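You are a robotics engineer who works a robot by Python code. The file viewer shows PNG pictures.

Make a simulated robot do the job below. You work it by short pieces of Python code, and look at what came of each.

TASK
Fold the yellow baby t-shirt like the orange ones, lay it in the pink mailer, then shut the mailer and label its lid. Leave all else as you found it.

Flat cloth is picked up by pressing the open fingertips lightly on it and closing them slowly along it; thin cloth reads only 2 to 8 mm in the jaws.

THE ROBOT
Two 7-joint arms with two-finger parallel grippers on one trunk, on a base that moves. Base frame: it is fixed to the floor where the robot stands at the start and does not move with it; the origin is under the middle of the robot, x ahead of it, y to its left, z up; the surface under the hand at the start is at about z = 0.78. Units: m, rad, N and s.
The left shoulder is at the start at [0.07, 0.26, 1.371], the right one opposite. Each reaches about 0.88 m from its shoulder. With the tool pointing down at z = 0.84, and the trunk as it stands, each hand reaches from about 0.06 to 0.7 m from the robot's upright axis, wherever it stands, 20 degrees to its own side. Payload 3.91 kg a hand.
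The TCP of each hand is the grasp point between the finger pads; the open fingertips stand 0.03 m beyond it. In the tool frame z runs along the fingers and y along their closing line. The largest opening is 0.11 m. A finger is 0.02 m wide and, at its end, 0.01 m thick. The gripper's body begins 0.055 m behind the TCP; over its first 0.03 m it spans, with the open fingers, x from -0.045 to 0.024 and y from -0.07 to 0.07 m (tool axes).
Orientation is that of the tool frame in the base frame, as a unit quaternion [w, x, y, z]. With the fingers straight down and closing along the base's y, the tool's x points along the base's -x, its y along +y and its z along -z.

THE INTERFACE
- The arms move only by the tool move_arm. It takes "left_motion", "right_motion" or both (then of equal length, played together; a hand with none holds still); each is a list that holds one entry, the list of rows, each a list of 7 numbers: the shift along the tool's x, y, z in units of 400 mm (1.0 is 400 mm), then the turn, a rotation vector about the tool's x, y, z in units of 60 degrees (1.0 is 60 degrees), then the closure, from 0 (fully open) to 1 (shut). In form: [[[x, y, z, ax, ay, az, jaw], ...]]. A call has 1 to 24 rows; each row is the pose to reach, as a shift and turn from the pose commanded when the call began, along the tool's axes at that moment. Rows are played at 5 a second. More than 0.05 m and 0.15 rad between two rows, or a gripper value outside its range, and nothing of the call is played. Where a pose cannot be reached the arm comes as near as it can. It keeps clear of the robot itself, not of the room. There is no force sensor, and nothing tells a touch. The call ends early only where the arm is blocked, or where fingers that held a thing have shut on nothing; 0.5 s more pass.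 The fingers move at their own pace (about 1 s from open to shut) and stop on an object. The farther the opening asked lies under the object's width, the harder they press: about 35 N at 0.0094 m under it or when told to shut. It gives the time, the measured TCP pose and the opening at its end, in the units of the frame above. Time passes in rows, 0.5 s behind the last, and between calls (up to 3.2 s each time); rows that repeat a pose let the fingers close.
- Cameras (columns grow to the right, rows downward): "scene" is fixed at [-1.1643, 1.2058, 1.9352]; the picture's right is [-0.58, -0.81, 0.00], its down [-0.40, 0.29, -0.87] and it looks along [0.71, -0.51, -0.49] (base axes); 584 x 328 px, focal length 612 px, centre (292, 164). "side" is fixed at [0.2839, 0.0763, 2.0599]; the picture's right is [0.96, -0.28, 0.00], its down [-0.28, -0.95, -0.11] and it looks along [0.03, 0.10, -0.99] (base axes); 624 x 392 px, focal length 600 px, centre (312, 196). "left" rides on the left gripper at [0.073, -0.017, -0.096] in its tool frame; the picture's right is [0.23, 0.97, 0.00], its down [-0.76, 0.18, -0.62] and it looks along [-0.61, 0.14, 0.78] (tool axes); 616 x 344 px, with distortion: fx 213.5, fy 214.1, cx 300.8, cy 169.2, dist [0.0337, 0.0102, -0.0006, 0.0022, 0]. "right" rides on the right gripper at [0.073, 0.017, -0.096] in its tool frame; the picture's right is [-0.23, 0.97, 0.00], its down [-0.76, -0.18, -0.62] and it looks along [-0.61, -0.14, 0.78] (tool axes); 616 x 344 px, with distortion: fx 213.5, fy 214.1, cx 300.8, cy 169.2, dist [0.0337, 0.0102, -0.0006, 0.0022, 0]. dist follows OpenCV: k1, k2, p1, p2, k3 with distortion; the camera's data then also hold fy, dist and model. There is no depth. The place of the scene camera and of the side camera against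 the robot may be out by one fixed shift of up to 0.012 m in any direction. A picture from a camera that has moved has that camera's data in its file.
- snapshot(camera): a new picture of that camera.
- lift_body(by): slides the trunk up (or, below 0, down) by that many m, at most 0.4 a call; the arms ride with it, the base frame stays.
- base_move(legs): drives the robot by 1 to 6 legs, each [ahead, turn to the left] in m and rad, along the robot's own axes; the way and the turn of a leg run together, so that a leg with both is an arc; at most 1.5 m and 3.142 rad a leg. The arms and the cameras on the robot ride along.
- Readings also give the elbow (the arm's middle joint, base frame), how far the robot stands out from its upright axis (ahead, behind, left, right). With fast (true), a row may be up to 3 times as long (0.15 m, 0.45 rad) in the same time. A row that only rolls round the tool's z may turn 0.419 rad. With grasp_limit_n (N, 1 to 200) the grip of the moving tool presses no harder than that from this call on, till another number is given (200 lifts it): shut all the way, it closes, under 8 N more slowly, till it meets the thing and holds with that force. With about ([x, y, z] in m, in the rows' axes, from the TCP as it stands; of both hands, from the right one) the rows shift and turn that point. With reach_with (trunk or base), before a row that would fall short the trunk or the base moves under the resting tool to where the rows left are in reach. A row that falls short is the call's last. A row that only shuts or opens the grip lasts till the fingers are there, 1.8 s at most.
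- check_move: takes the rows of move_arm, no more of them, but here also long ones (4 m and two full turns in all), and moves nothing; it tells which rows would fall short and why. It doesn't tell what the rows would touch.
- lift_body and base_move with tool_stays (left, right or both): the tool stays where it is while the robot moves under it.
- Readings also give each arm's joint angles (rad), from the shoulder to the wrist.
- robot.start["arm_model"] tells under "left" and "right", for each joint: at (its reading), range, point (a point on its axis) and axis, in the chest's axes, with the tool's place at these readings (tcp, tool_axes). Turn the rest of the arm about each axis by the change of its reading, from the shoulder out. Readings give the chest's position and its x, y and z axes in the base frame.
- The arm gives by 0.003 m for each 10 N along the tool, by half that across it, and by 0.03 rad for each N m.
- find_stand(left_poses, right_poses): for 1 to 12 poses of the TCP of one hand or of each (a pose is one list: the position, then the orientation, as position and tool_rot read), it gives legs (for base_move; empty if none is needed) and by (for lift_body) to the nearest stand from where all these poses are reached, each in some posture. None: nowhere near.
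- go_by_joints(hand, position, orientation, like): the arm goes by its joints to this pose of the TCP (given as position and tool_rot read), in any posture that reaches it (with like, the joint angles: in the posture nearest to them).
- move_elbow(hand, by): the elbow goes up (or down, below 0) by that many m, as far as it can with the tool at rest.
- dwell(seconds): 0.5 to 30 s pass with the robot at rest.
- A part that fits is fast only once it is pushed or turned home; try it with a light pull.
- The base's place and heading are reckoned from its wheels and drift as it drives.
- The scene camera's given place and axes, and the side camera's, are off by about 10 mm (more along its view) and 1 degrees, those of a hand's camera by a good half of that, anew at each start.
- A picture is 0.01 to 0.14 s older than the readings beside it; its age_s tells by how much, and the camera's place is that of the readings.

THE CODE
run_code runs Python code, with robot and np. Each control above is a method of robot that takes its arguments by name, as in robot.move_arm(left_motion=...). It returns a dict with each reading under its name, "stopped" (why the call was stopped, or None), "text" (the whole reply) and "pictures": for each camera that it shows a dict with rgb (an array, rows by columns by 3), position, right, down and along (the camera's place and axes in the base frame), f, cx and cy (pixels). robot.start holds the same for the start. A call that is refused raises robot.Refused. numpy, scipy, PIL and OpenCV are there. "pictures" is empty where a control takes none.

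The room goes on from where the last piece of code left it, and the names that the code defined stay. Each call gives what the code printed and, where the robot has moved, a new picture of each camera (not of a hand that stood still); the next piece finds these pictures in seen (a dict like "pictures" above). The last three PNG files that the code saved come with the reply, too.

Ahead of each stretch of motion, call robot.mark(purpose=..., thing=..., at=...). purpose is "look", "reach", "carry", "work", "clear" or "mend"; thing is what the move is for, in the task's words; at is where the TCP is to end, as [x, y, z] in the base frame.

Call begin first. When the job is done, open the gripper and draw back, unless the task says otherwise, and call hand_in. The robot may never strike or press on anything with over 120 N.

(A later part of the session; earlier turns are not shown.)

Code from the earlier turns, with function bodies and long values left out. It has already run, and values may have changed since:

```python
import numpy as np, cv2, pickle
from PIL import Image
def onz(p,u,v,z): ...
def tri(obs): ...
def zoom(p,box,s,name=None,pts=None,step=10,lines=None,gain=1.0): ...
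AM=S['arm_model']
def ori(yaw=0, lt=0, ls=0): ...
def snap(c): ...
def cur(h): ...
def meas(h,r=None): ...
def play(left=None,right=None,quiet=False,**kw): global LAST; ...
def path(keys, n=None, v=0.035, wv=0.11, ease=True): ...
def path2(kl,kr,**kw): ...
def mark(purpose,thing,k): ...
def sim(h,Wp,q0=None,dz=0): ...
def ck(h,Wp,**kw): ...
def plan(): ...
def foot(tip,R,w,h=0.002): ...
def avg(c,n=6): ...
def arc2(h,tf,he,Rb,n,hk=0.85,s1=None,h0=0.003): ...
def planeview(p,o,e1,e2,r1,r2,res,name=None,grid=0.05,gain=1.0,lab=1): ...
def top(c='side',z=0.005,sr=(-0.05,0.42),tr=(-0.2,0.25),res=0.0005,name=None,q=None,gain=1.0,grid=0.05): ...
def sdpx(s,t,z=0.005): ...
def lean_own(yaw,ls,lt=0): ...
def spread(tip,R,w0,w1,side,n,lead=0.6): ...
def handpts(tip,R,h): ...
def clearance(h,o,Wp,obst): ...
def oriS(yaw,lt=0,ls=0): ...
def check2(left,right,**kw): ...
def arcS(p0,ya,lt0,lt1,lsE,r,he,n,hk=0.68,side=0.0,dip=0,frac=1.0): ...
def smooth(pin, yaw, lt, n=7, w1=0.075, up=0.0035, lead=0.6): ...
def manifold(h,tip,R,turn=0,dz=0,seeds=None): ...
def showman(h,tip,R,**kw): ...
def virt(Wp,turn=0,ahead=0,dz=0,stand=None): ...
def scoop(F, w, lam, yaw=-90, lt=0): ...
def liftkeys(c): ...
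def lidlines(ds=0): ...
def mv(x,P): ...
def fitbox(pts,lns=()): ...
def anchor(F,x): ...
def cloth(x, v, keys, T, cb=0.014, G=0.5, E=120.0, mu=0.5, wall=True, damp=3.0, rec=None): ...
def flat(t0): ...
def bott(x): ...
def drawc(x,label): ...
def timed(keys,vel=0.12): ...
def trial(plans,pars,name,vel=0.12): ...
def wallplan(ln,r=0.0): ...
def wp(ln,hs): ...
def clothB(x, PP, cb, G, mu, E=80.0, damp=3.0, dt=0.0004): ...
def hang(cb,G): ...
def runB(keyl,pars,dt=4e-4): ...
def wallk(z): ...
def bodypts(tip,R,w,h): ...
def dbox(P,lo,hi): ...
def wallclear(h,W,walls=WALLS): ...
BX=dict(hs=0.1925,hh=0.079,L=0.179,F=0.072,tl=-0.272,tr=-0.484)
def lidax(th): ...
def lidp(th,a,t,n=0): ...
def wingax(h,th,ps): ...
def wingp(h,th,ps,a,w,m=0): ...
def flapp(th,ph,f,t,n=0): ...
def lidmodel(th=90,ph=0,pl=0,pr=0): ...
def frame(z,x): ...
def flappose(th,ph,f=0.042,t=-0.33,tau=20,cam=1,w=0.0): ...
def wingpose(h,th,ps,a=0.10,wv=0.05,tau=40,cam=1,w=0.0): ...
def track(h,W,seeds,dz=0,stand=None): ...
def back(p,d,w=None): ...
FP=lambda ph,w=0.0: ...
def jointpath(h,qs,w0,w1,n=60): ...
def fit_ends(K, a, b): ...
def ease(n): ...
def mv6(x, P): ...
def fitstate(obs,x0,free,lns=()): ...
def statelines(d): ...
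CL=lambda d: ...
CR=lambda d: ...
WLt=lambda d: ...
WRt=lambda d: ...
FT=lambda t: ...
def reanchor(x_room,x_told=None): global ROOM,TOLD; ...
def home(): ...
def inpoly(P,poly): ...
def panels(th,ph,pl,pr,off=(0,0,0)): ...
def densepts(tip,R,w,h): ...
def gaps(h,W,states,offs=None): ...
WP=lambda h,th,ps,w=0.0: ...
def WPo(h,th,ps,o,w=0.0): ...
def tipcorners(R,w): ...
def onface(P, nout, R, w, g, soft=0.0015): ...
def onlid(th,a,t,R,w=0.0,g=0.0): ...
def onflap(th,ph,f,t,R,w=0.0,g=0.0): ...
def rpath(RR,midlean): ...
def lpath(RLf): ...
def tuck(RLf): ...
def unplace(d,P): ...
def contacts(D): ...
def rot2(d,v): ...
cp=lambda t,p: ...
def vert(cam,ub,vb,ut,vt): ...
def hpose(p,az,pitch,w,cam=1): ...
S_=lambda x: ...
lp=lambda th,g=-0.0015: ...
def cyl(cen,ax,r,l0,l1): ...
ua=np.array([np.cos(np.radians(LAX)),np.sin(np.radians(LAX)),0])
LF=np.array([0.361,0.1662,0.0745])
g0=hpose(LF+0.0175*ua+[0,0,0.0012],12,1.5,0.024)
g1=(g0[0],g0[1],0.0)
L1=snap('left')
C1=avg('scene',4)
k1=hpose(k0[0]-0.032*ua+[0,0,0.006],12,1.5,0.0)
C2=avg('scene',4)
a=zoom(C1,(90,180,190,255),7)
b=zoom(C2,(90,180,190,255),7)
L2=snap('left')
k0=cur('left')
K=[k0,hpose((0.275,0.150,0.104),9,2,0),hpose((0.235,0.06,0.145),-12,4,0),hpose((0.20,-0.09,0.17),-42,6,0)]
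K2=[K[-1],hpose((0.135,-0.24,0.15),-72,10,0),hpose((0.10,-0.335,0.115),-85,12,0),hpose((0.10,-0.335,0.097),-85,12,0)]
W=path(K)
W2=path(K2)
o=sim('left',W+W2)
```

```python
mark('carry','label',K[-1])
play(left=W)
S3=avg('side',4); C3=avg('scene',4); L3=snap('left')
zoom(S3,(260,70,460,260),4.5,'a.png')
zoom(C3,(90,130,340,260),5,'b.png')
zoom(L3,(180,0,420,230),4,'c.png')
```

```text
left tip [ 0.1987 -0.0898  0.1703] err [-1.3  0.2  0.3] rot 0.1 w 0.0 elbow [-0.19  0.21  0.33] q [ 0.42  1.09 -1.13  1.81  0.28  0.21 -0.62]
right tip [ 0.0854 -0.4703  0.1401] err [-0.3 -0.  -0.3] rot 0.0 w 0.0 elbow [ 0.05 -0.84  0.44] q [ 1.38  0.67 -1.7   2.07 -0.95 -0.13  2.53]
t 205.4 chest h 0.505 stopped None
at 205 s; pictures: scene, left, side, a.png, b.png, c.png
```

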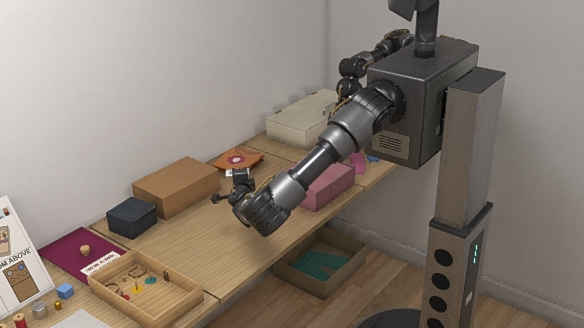

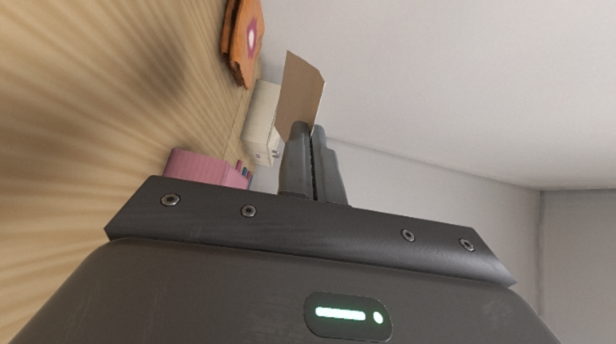

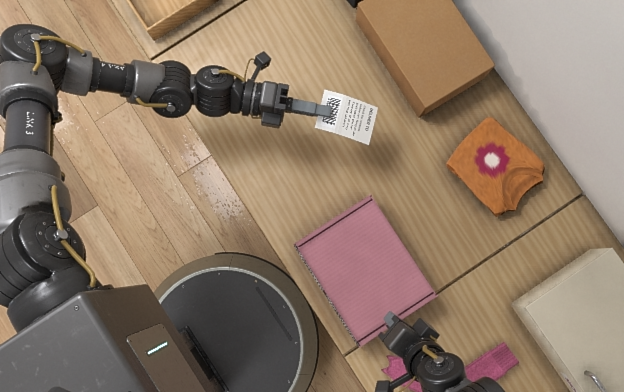

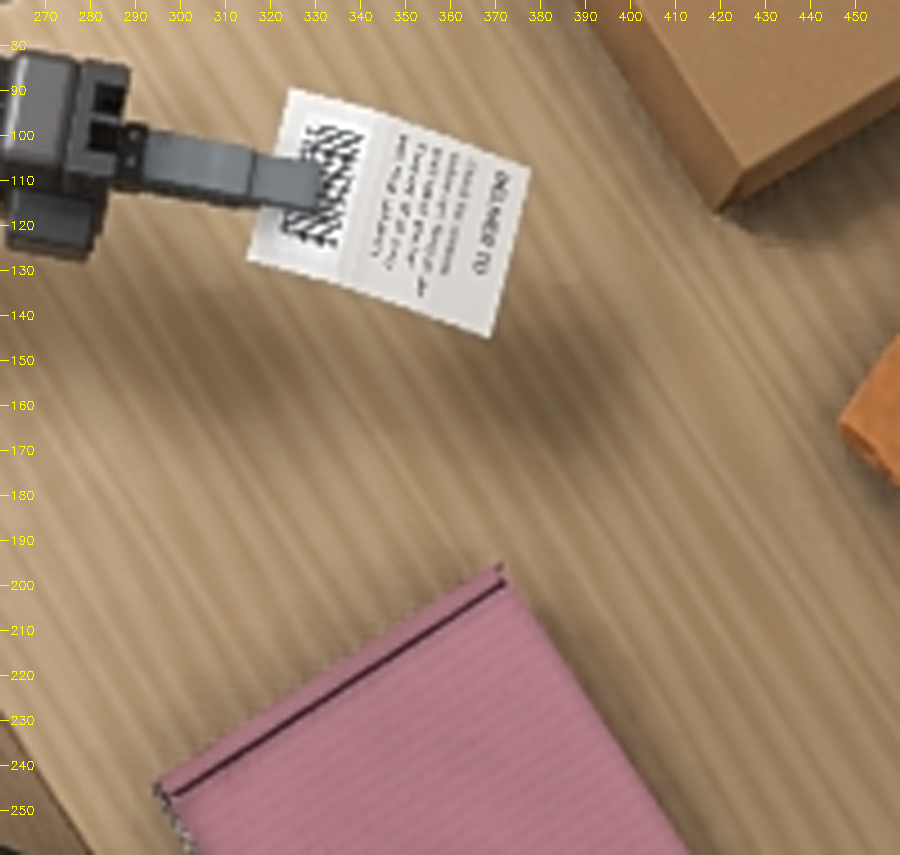

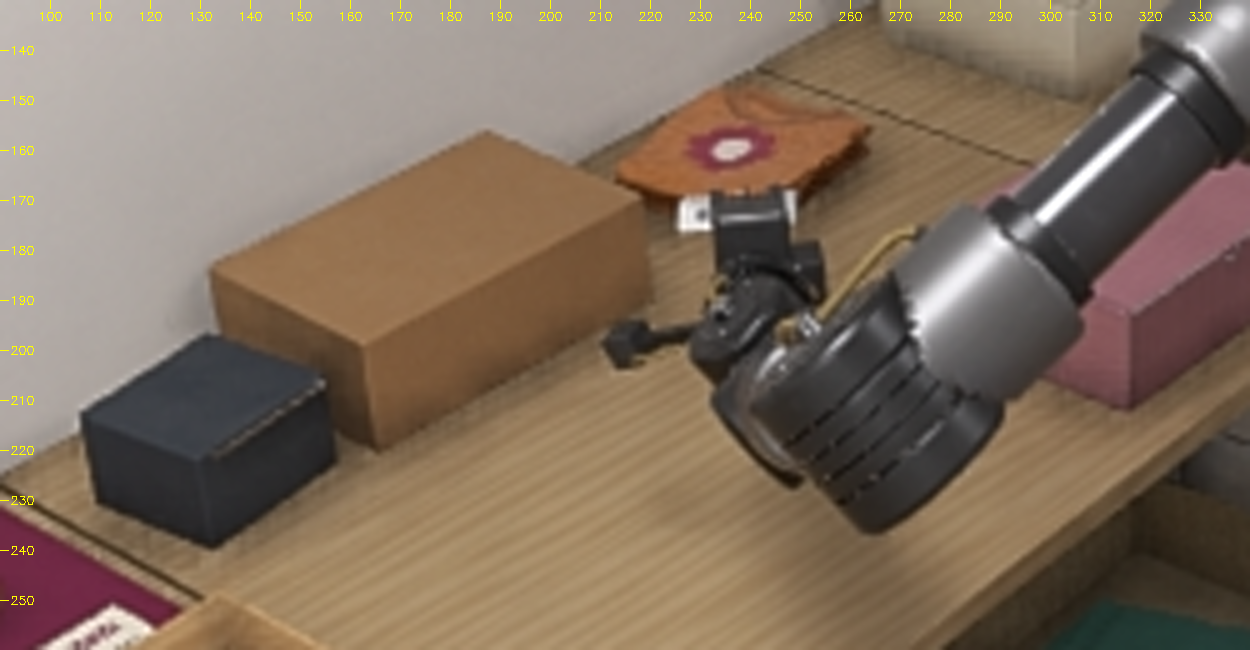

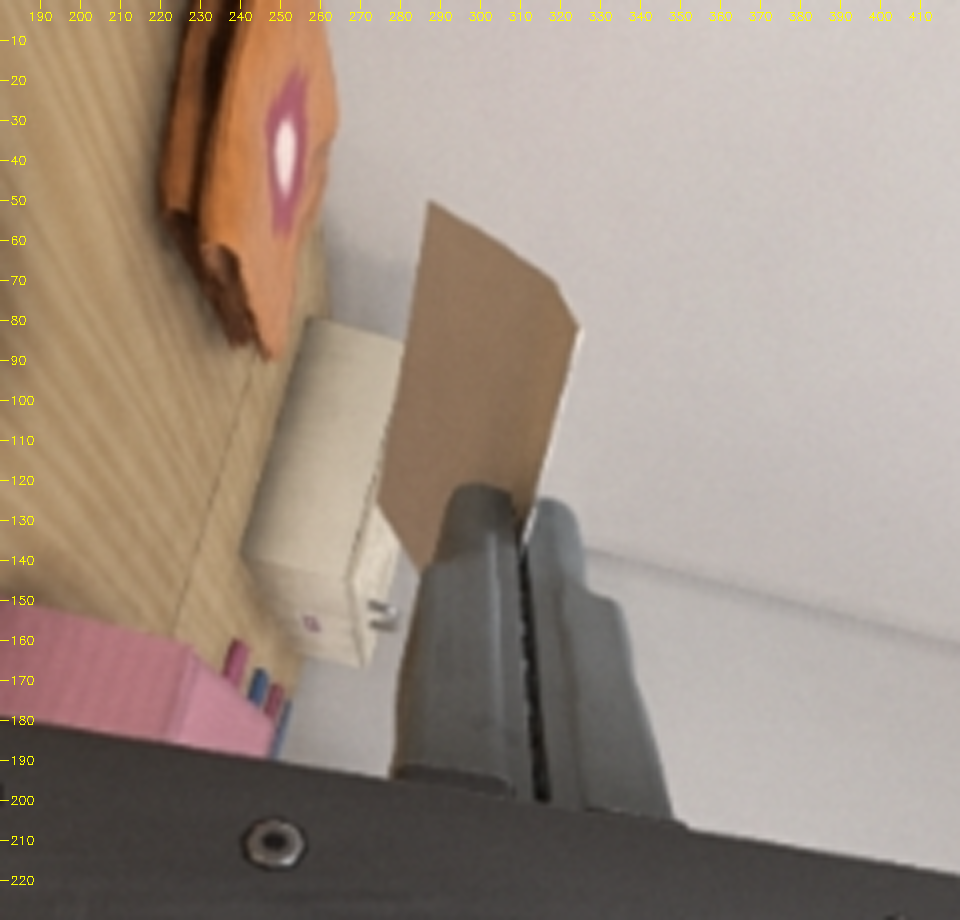

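```python
m=meas('left')
obs={'nl':((324.4,89.6),(324.75,81.75)),'bl':((344,94.2),(318.5,69.75)),'fl':((378,107.3),(287.25,50)),'fr':((368.9,145.1),(274.25,125.75))}
LT={}
for k,(a,b) in obs.items():
    X,r=tri([(S3,*a),(L3,*b)]); LT[k]=m[1].T@(X-m[0]); print(k,X.round(4),r,'tool',LT[k].round(4))
X=onz(S3,314.9,127.6,0.171); LT['nr']=m[1].T@(X-m[0]); print('nr',LT['nr'].round(4))
X=onz(S3,324.4,89.6,0.171); print('nl',(m[1].T@(X-m[0])).round(4))
X=onz(S3,331,111.3,0.179); print('tip top',(m[1].T@(X-m[0])).round(4))
print(m[1].round(3))
print(np.linalg.norm(LT['fl']-LT['fr']),np.linalg.norm(LT['fl']-LT['bl']),np.linalg.norm(LT['nl']-LT['bl']))
top(q=S3,z=0.079,sr=(-0.03,0.25),tr=(-0.54,-0.22),res=0.0004,name='a.png',grid=0.02)
```

```text
nl [ 0.2121 -0.0481  0.1718] [array([ 0.3, -0.8]), array([-1.6,  2.8])] tool [ 0.04   -0.0003 -0.018 ]
bl [ 0.2382 -0.0751  0.1686] [array([ 0.1, -0.3]), array([-0.5,  0.9])] tool [0.0374 0.0003 0.0196]
fl [ 0.285  -0.1254  0.1386] [array([ 0.1, -0.2]), array([-0.2,  0.5])] tool [ 0.0313 -0.0225  0.0908]
fr [ 0.2308 -0.1781  0.1393] [array([ 0.3, -0.4]), array([-0.4,  0.8])] tool [-0.0441 -0.0223  0.0857]
nr [-0.0358 -0.0017 -0.0234]
nl [ 0.0387 -0.0012 -0.0182]
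tip top [-0.0022  0.0088  0.0002]
[[ 0.669  0.076  0.74 ]
 [ 0.743 -0.069 -0.665]
 [ 0.     0.995 -0.103]]
0.0755725417688196 0.07499228998264304 0.037656360363319014
at 205 s; pictures: a.png
```

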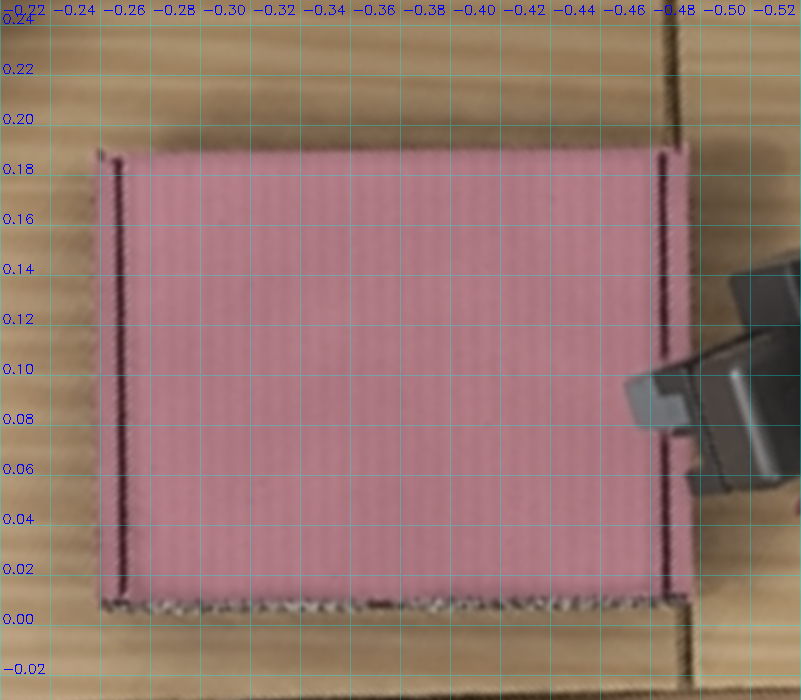

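```python
print(BX)
AZ=-85.2
above=hpose((0.0995,-0.342,0.128),AZ,12,0)
touch=hpose((0.0995,-0.343,0.119),AZ,12,0)
down=hpose((0.0990,-0.3315,0.092),AZ,12,0)
Wa=path([cur('left'),hpose((0.135,-0.24,0.155),-72,10,0),above])
Wb=path([above,touch,hpose((0.0992,-0.336,0.105),AZ,12,0),down],n=6)
ST=(0,90,88,88)
print(len(Wa),gaps('left',Wa,ST)); print(gaps('left',Wb,ST))
print(ck('left',Wa))
for lean in (-20,-10,0):
  for yaw in (0,20,-70,90):
    R=ori(yaw,lean,0)
    Wr=path([cur('right'),(np.array([0.10,-0.41,0.11]),R,0),(np.array([0.10,-0.41,0.08]),R,0),(np.array([0.10,-0.325,0.08]),R,0)])
    o=sim('right',Wr)
    print(lean,yaw,len(Wr),'maxe %.4f'%max(x[1] for x in o),'minm %.2f'%min(x[3] for x in o),o[-1][0].round(2))
print(np.array(AM['right']['range']))
```

```text
{'hs': 0.1925, 'hh': 0.079, 'L': 0.179, 'F': 0.072, 'tl': -0.272, 'tr': -0.484}
10 {'lid': 23, 'flap': 57, 'wl': 23, 'wr': 147, 'front': 55, 'right': 152, 'left': 13, 'back': 59, 'table': 81}
{'lid': 2, 'flap': 45, 'wl': 11, 'wr': 144, 'front': 38, 'right': 149, 'left': 10, 'back': 52, 'table': 45}
OK
-20 0 9 maxe 0.0001 minm 0.00 [ 1.26  0.17 -1.66  1.69 -1.1  -0.29  3.  ]
-20 20 7 maxe 0.0000 minm 0.32 [ 1.32  0.16 -1.76  1.7  -1.02 -0.25  2.69]
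-20 -70 23 maxe 0.1363 minm 0.00 [ 0.34 -0.4  -0.01  1.39 -1.47 -1.62  2.84]
-20 90 18 maxe 0.0002 minm 0.45 [ 1.38  0.15 -1.84  1.71 -0.94 -0.22  1.5 ]
-10 0 10 maxe 0.0073 minm 0.00 [ 1.16  0.04 -1.45  1.53 -1.47 -0.39  3.  ]
-10 20 8 maxe 0.0000 minm 0.21 [ 1.39  0.02 -1.8   1.61 -1.16 -0.19  2.79]
-10 -70 23 maxe 0.1455 minm 0.00 [ 0.24 -0.4  -0.31  1.7  -0.32 -2.01  1.94]
-10 90 19 maxe 0.0002 minm 0.38 [ 1.45  0.01 -1.89  1.62 -1.08 -0.15  1.61]
0 0 11 maxe 0.0278 minm 0.00 [ 1.28 -0.1  -1.63  1.34 -1.47 -0.25  3.  ]
0 20 10 maxe 0.0000 minm 0.12 [ 1.43 -0.12 -1.86  1.47 -1.29 -0.11  2.85]
0 -70 23 maxe 0.1493 minm 0.00 [ 0.31 -0.4  -0.35  1.55 -0.57 -2.01  2.22]
0 90 19 maxe 0.0002 minm 0.26 [ 1.49 -0.14 -1.95  1.49 -1.19 -0.05  1.67]
[[-1.15192  2.96706]
 [-0.40143  2.56563]
 [-2.56563  2.56563]
 [ 0.03491  2.51327]
 [-1.46608  1.46608]
 [-2.00713  2.00713]
 [-3.00197  3.00197]]
at 205 s; pictures: scene, side
```

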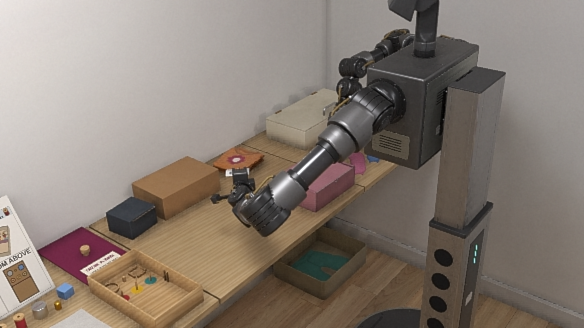

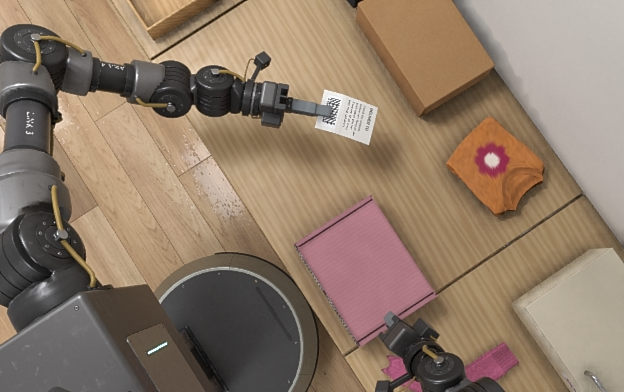

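```python
RP=ori(90.5,-15,0); WP=0.032
rready=(np.array([0.100,-0.445,0.130]),RP,WP)
WL,WR=path2([cur('left'),hpose((0.135,-0.24,0.155),-72,10,0),above],[cur('right'),rready],wv=0.13)
print(len(WL),check2(WL,WR) if False else (ck('left',WL),ck('right',WR)), gaps('right',WR,ST))
mark('carry','label',above)
play(left=WL,right=WR)
S4=avg('side',4); L4=snap('left'); R4=snap('right')
top(q=S4,z=0.085,sr=(-0.03,0.25),tr=(-0.54,-0.22),res=0.0004,name='a.png',grid=0.02)
zoom(L4,(140,0,420,230),3.5,'b.png')
```

```text
12 ('OK', 'OK') {'lid': 47, 'flap': 76, 'wl': 171, 'wr': 50, 'front': 78, 'right': 51, 'left': 176, 'back': 81, 'table': 127}
left tip [ 0.0979 -0.3418  0.1283] err [-1.6  0.2  0.3] rot 0.3 w 0.0 elbow [-0.08  0.12  0.28] q [ 0.74  0.71 -1.38  1.75 -0.27  0.35 -0.83]
right tip [ 0.0997 -0.4453  0.1297] err [-0.3 -0.3 -0.3] rot 0.5 w 0.0308 elbow [ 0.09 -0.75  0.47] q [ 1.5   0.41 -1.82  1.97 -1.07 -0.15  1.52]
t 208.1 chest h 0.507 stopped None
at 208 s; pictures: scene, right, left, side, a.png, b.png
```

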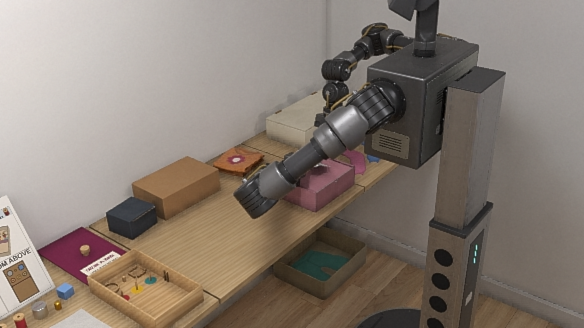

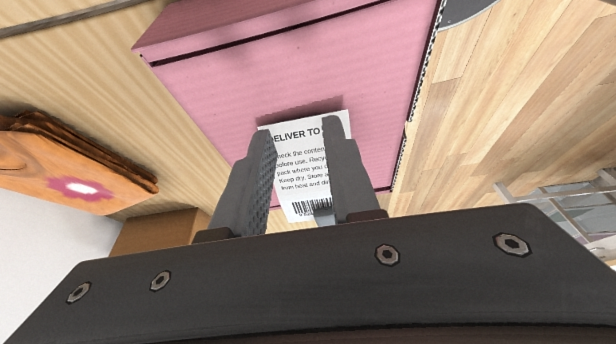

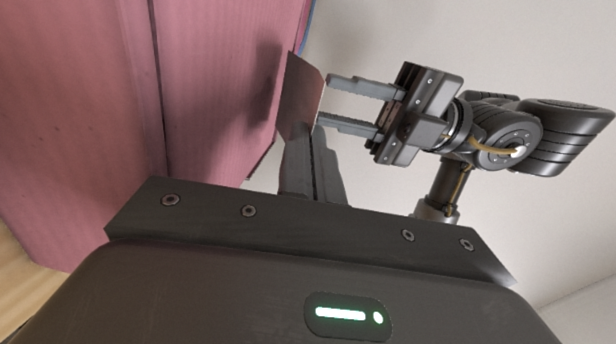

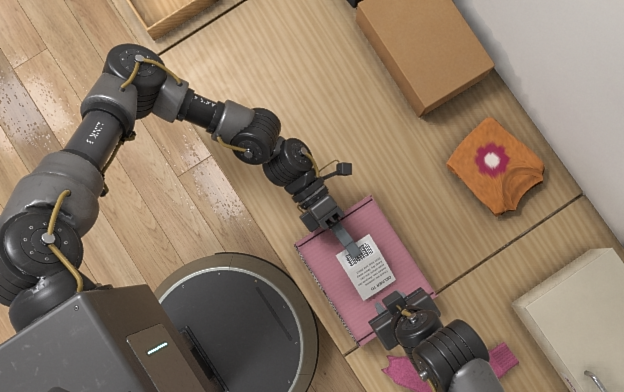

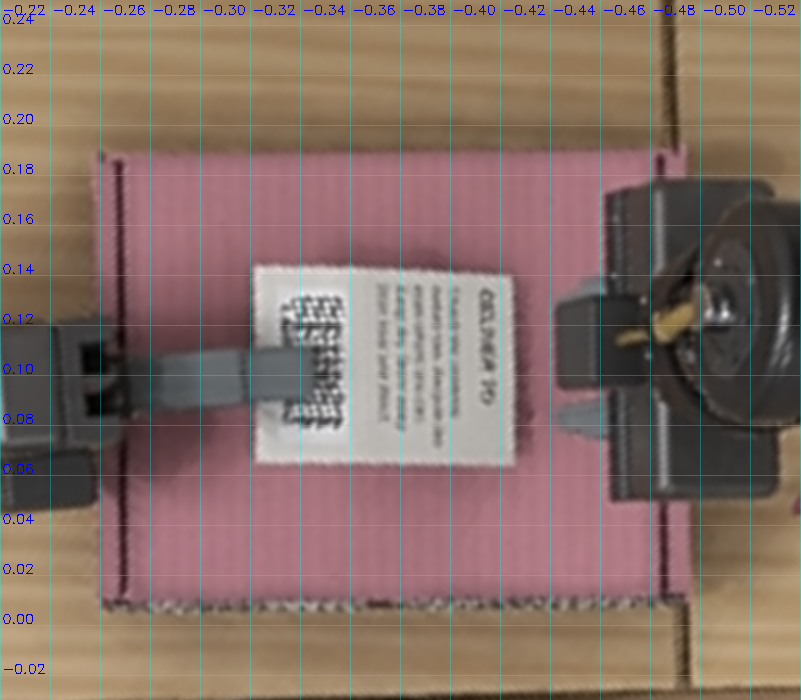

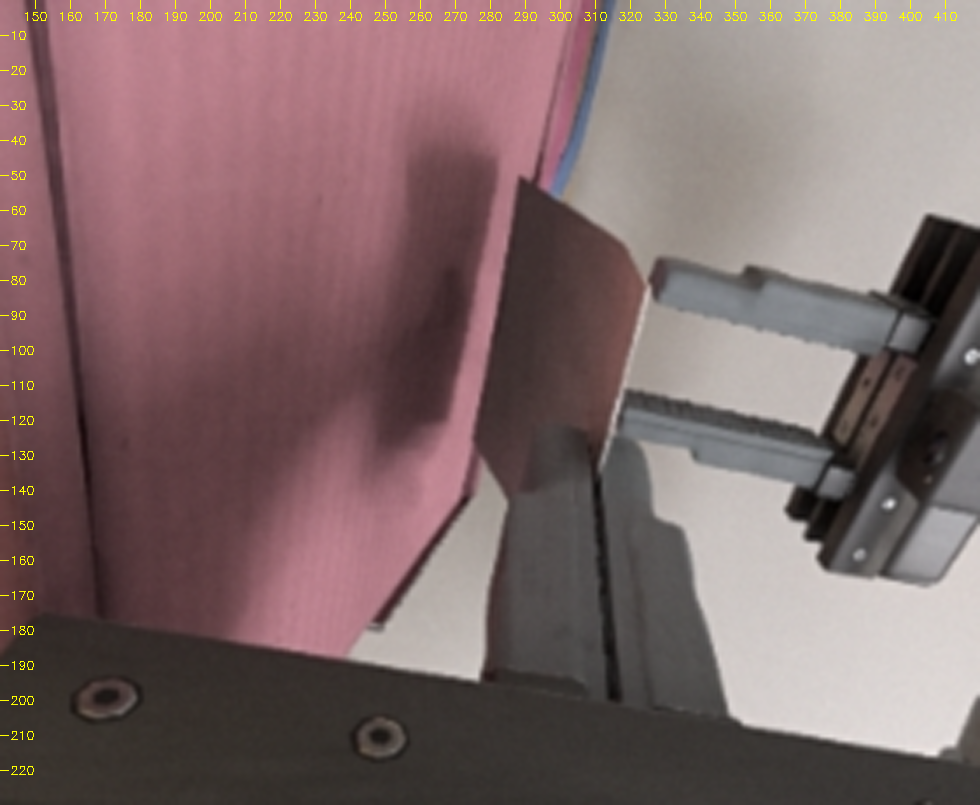

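```python
touch=hpose((0.0990,-0.3425,0.119),AZ,12,0)
down=hpose((0.0980,-0.3310,0.092),AZ,12,0)
WL=path([cur('left'),touch,hpose((0.0984,-0.3355,0.105),AZ,12,0),down],n=7)
rt=(np.array([0.1015,-0.401,0.0815]),RP,WP)
WR=path([cur('right'),(np.array([0.101,-0.410,0.112]),RP,WP),(np.array([0.1015,-0.401,0.092]),RP,WP),rt],n=9)
mark('carry','label',down)
play(left=WL,right=WR)
S5=avg('side',4); L5=snap('left'); R5=snap('right')
top(q=S5,z=0.080,sr=(-0.03,0.25),tr=(-0.54,-0.22),res=0.0004,name='a.png',grid=0.02)
zoom(L5,(200,0,400,200),4.5,'b.png')
zoom(R5,(200,60,420,240),4.5,'c.png')
```

```text
left tip [ 0.0967 -0.3307  0.0928] err [-1.3  0.3  0.8] rot 0.3 w 0.0 elbow [-0.08  0.11  0.27] q [ 0.7   0.69 -1.4   1.64 -0.26  0.43 -0.9 ]
right tip [ 0.1003 -0.4009  0.0828] err [-1.2  0.1  1.3] rot 0.5 w 0.0308 elbow [ 0.1  -0.7   0.44] q [ 1.41  0.28 -1.86  1.82 -1.01 -0.21  1.48]
t 210.3 chest h 0.508 stopped None
at 210 s; pictures: scene, right, left, side, a.png, b.png, c.png
```

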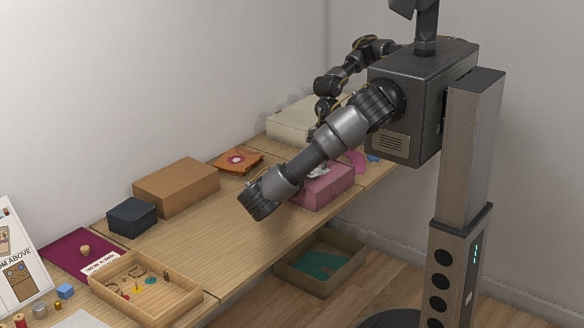

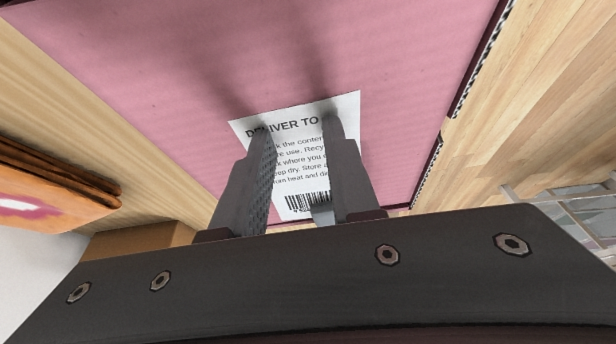

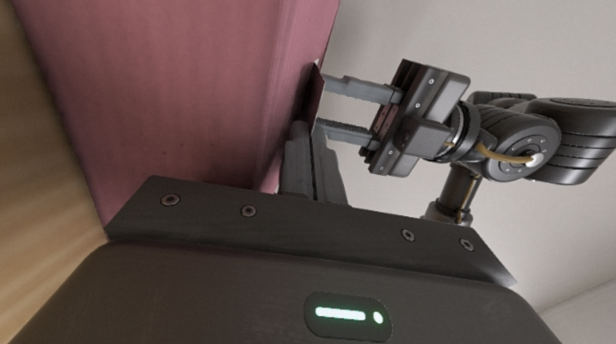

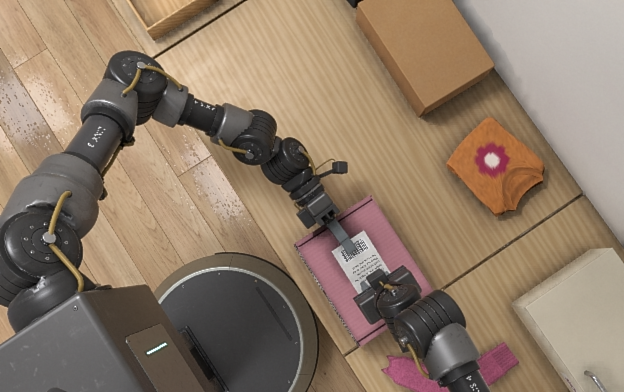

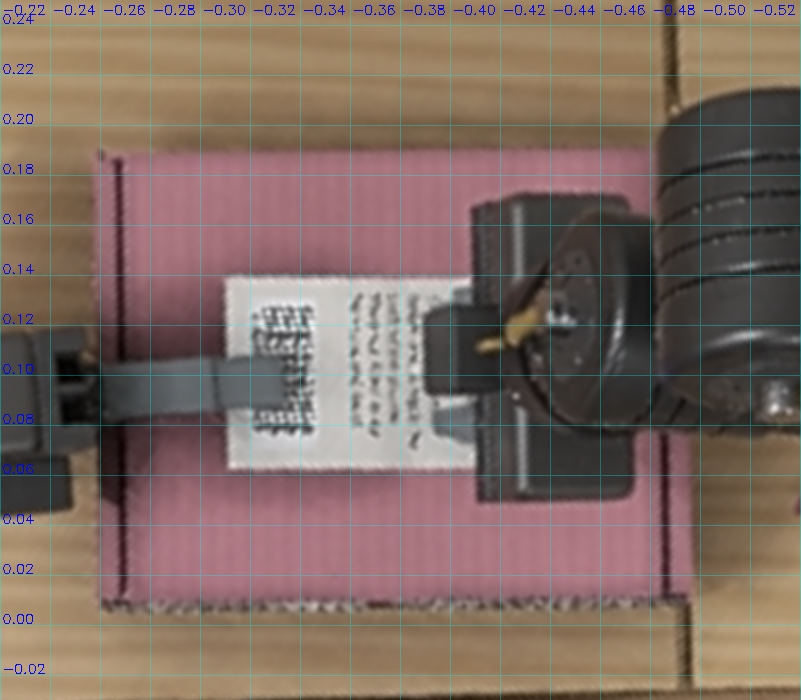

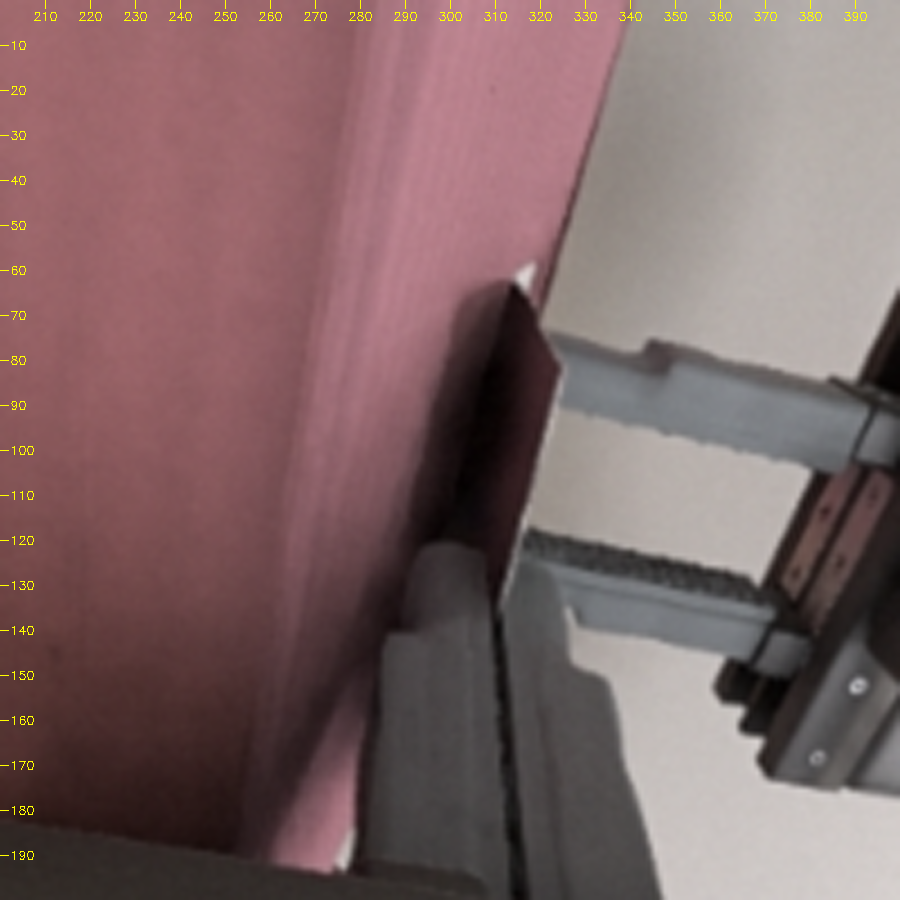

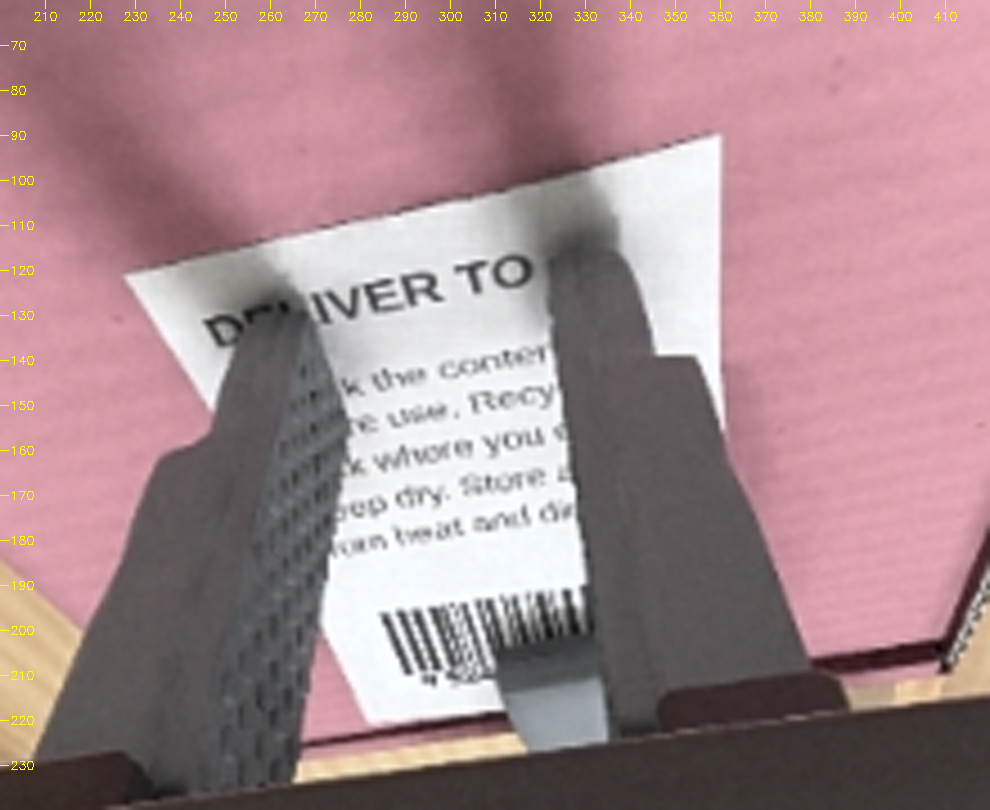

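```python
rp=(np.array([0.1015,-0.401,0.0750]),RP,WP)
mark('work','label',rp)
play(right=path([cur('right'),rp],n=3))
L6=snap('left'); R6=snap('right')
zoom(L6,(200,0,400,200),4.5,'b.png')
a=zoom(R5,(400,0,540,220),4); b=zoom(R6,(400,0,540,220),4)
Image.fromarray(np.hstack([a,b])).save('c.png')
```

```text
left tip [ 0.0964 -0.3308  0.0931] err [-1.6  0.2  1.1] rot 0.3 w 0.0 elbow [-0.08  0.11  0.27] q [ 0.7   0.69 -1.4   1.64 -0.25  0.43 -0.9 ]
right tip [ 0.1003 -0.4009  0.0824] err [-1.2  0.1  7.4] rot 0.3 w 0.0308 elbow [ 0.1  -0.7   0.44] q [ 1.4   0.28 -1.86  1.82 -1.01 -0.22  1.47]
t 211.2 chest h 0.508 stopped None
at 211 s; pictures: scene, side, b.png, c.png
```

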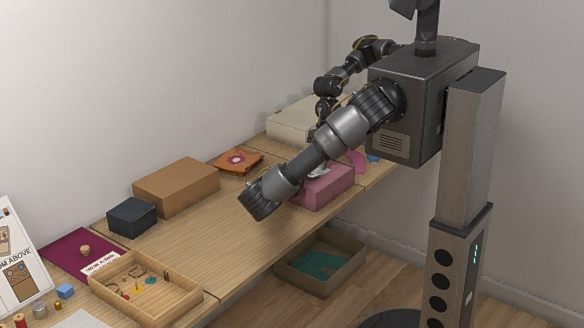

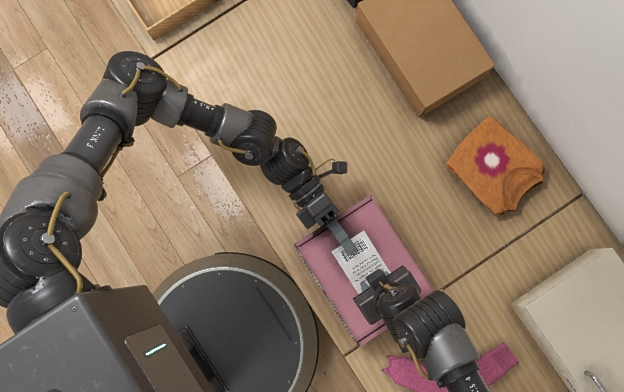

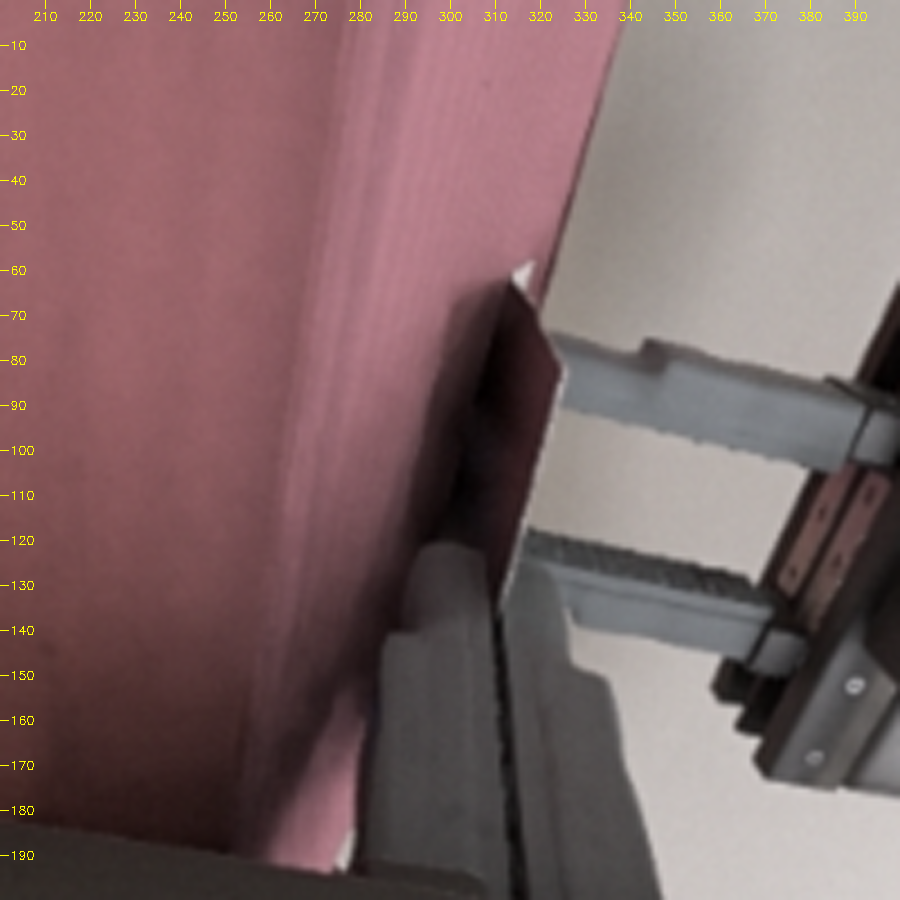

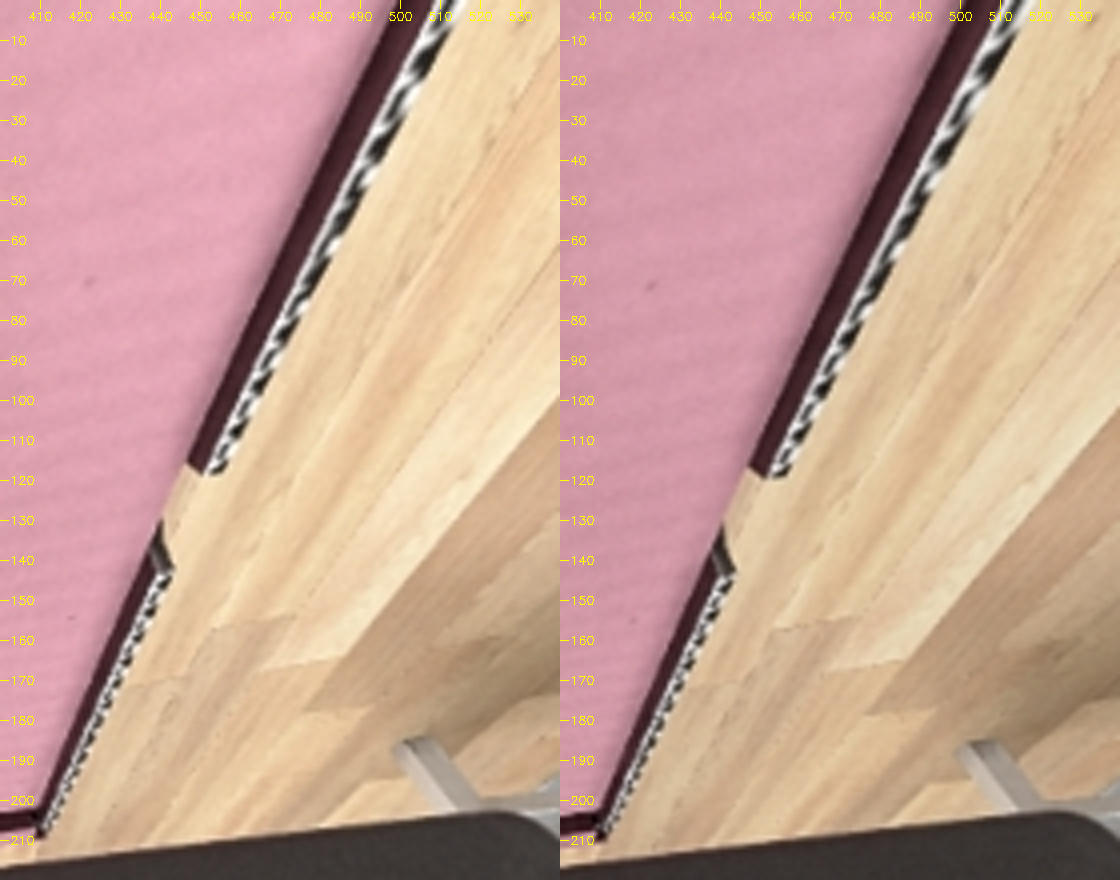

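```python
k0=cur('left'); R=k0[1]
o1=(k0[0]+[0,-0.0005,0.002],R,0.013); o2=(k0[0]+[0,-0.001,0.005],R,0.013)
out=(o2[0]-0.032*R[:,2],R,0.013)
rest=hpose((0.112,-0.200,0.150),-78,12,0.06)
WL=[o1,o2,o2]+path([o2,out,(out[0]-0.03*R[:,2]+[0,0,0.008],R,0.02),rest],n=9)
hold=(np.array([0.1015,-0.401,0.0795]),RP,WP)
print(gaps('left',WL,ST),ck('left',WL))
mark('clear','label',rest)
play(left=WL,right=[hold])
S7=avg('side',4); L7=snap('left'); R7=snap('right')
top(q=S7,z=0.080,sr=(-0.03,0.25),tr=(-0.54,-0.22),res=0.0004,name='a.png',grid=0.02)
zoom(L7,(180,40,340,200),5.5,'b.png')
zoom(R7,(200,60,420,240),4.5,'c.png')
```

```text
{'lid': -1, 'flap': 44, 'wl': 6, 'wr': 150, 'front': 38, 'right': 155, 'left': 7, 'back': 57, 'table': 47} OK
left tip [ 0.1107 -0.1992  0.15  ] err [-1.3  0.8  0. ] rot 0.2 w 0.06 elbow [-0.14  0.2   0.34] q [ 0.68  1.01 -1.29  1.78 -0.23  0.53 -0.8 ]
right tip [ 0.1004 -0.4009  0.0825] err [-1.1  0.1  3. ] rot 0.2 w 0.0308 elbow [ 0.1  -0.7   0.44] q [ 1.4   0.28 -1.86  1.82 -1.01 -0.22  1.48]
t 214.7 chest h 0.508 stopped None
at 215 s; pictures: scene, left, side, a.png, b.png, c.png
```

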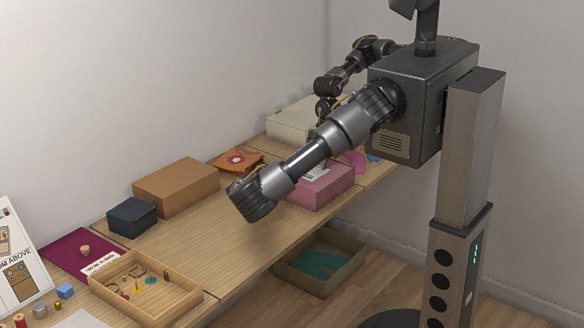

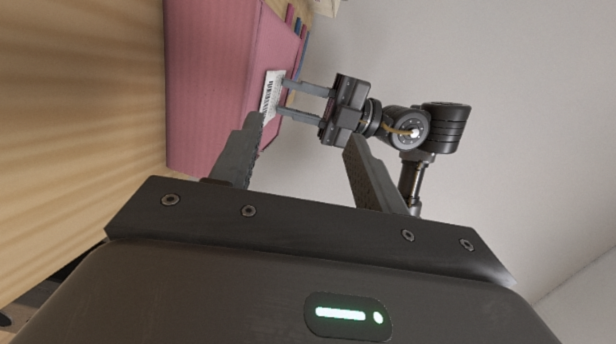

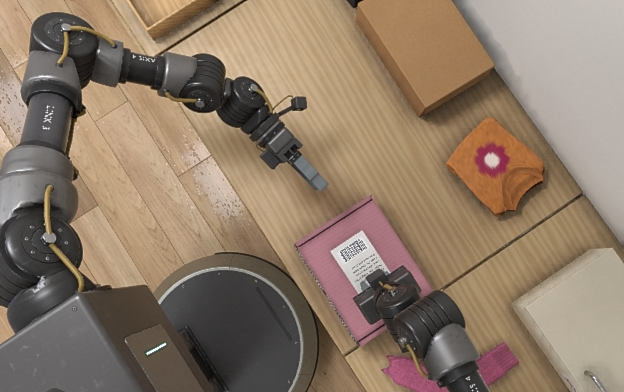

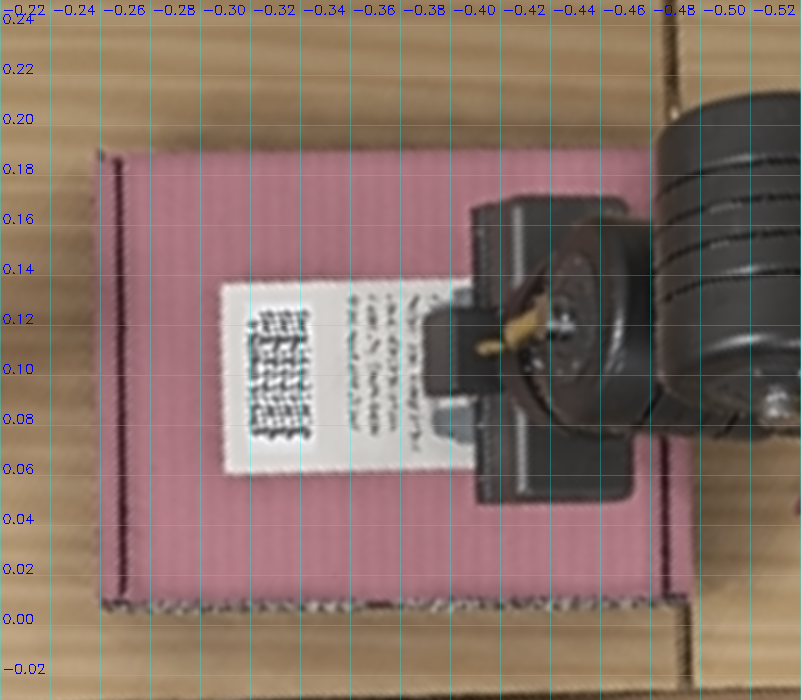

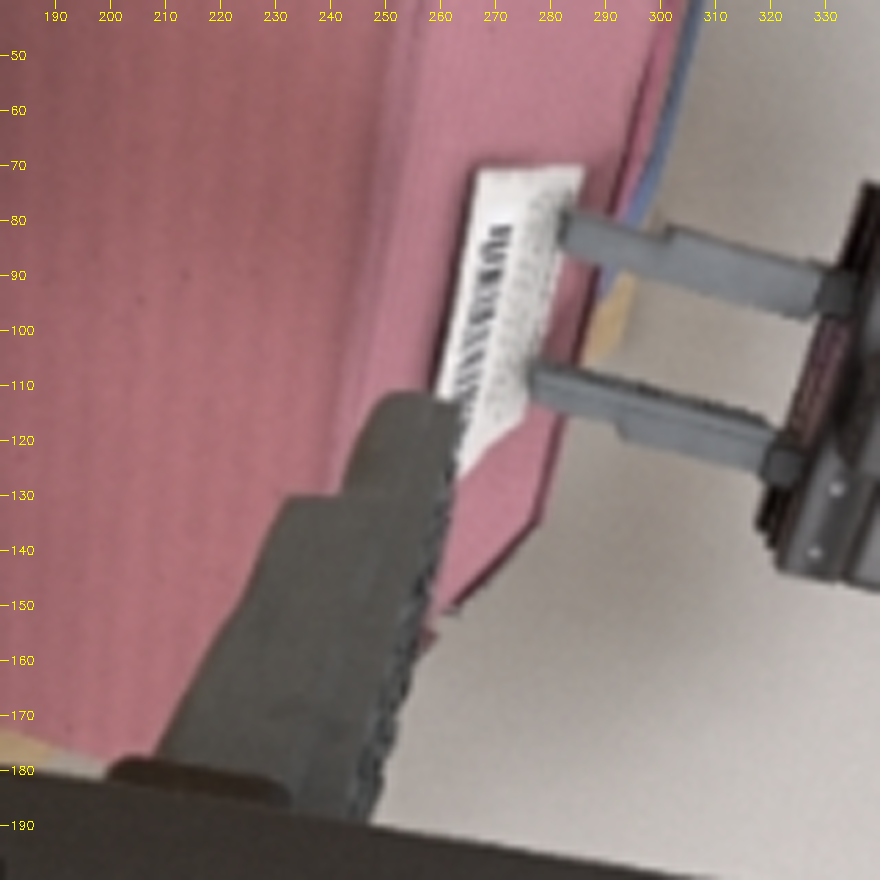

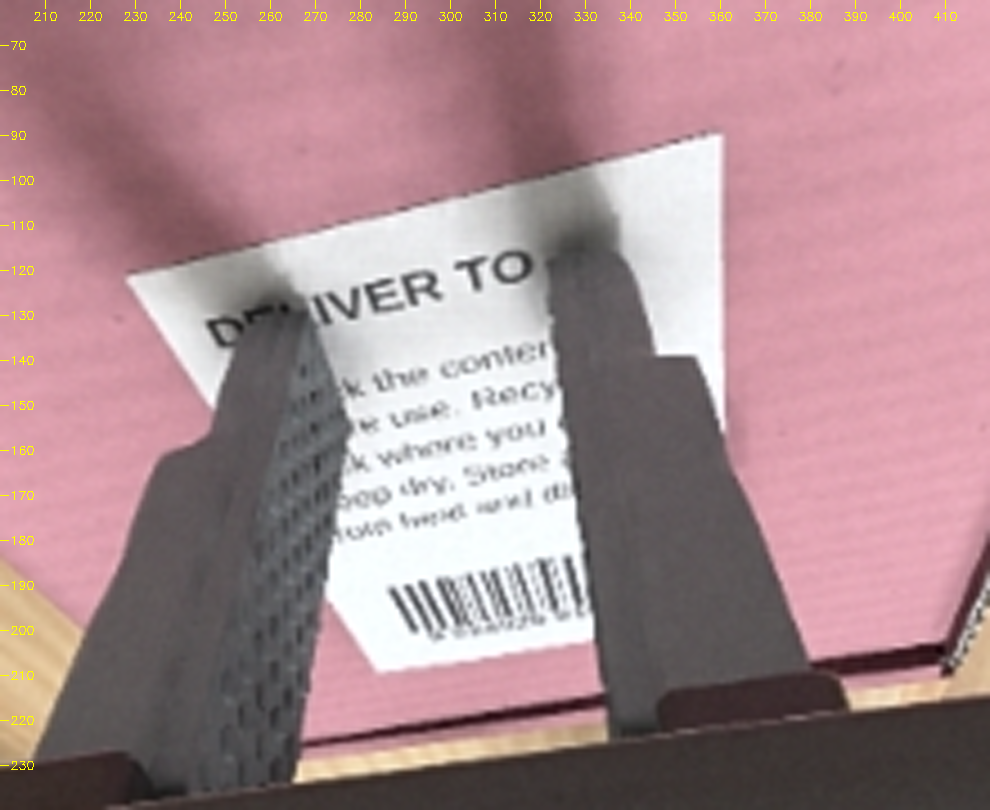

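```python
def P_(t,h): return (np.array([0.1005,t,h]),RP,WP)
W=[P_(-0.401,0.087),P_(-0.392,0.093),P_(-0.370,0.094),P_(-0.361,0.089),P_(-0.360,0.083),P_(-0.360,0.078),P_(-0.360,0.078),P_(-0.360,0.078),
   P_(-0.360,0.087),P_(-0.351,0.093),P_(-0.329,0.094),P_(-0.320,0.089),P_(-0.319,0.083),P_(-0.319,0.078),P_(-0.319,0.078)]
print(ck('right',W))
mark('work','label',W[-1])
play(right=W)
S8=avg('side',4); L8=snap('left'); R8=snap('right')
zoom(L8,(180,40,340,200),5.5,'b.png')
zoom(R8,(120,0,480,200),3.2,'c.png')
```

```text
OK
left tip [ 0.1102 -0.1995  0.1503] err [-1.8  0.5  0.3] rot 0.2 w 0.06 elbow [-0.14  0.2   0.34] q [ 0.68  1.01 -1.29  1.78 -0.23  0.52 -0.8 ]
right tip [ 0.0995 -0.3194  0.0824] err [-1.  -0.4  4.4] rot 0.1 w 0.0308 elbow [ 0.1  -0.62  0.43] q [ 1.4   0.07 -1.84  1.65 -1.04 -0.2   1.54]
t 217.9 chest h 0.506 stopped None
at 218 s; pictures: scene, right, side, b.png, c.png
```

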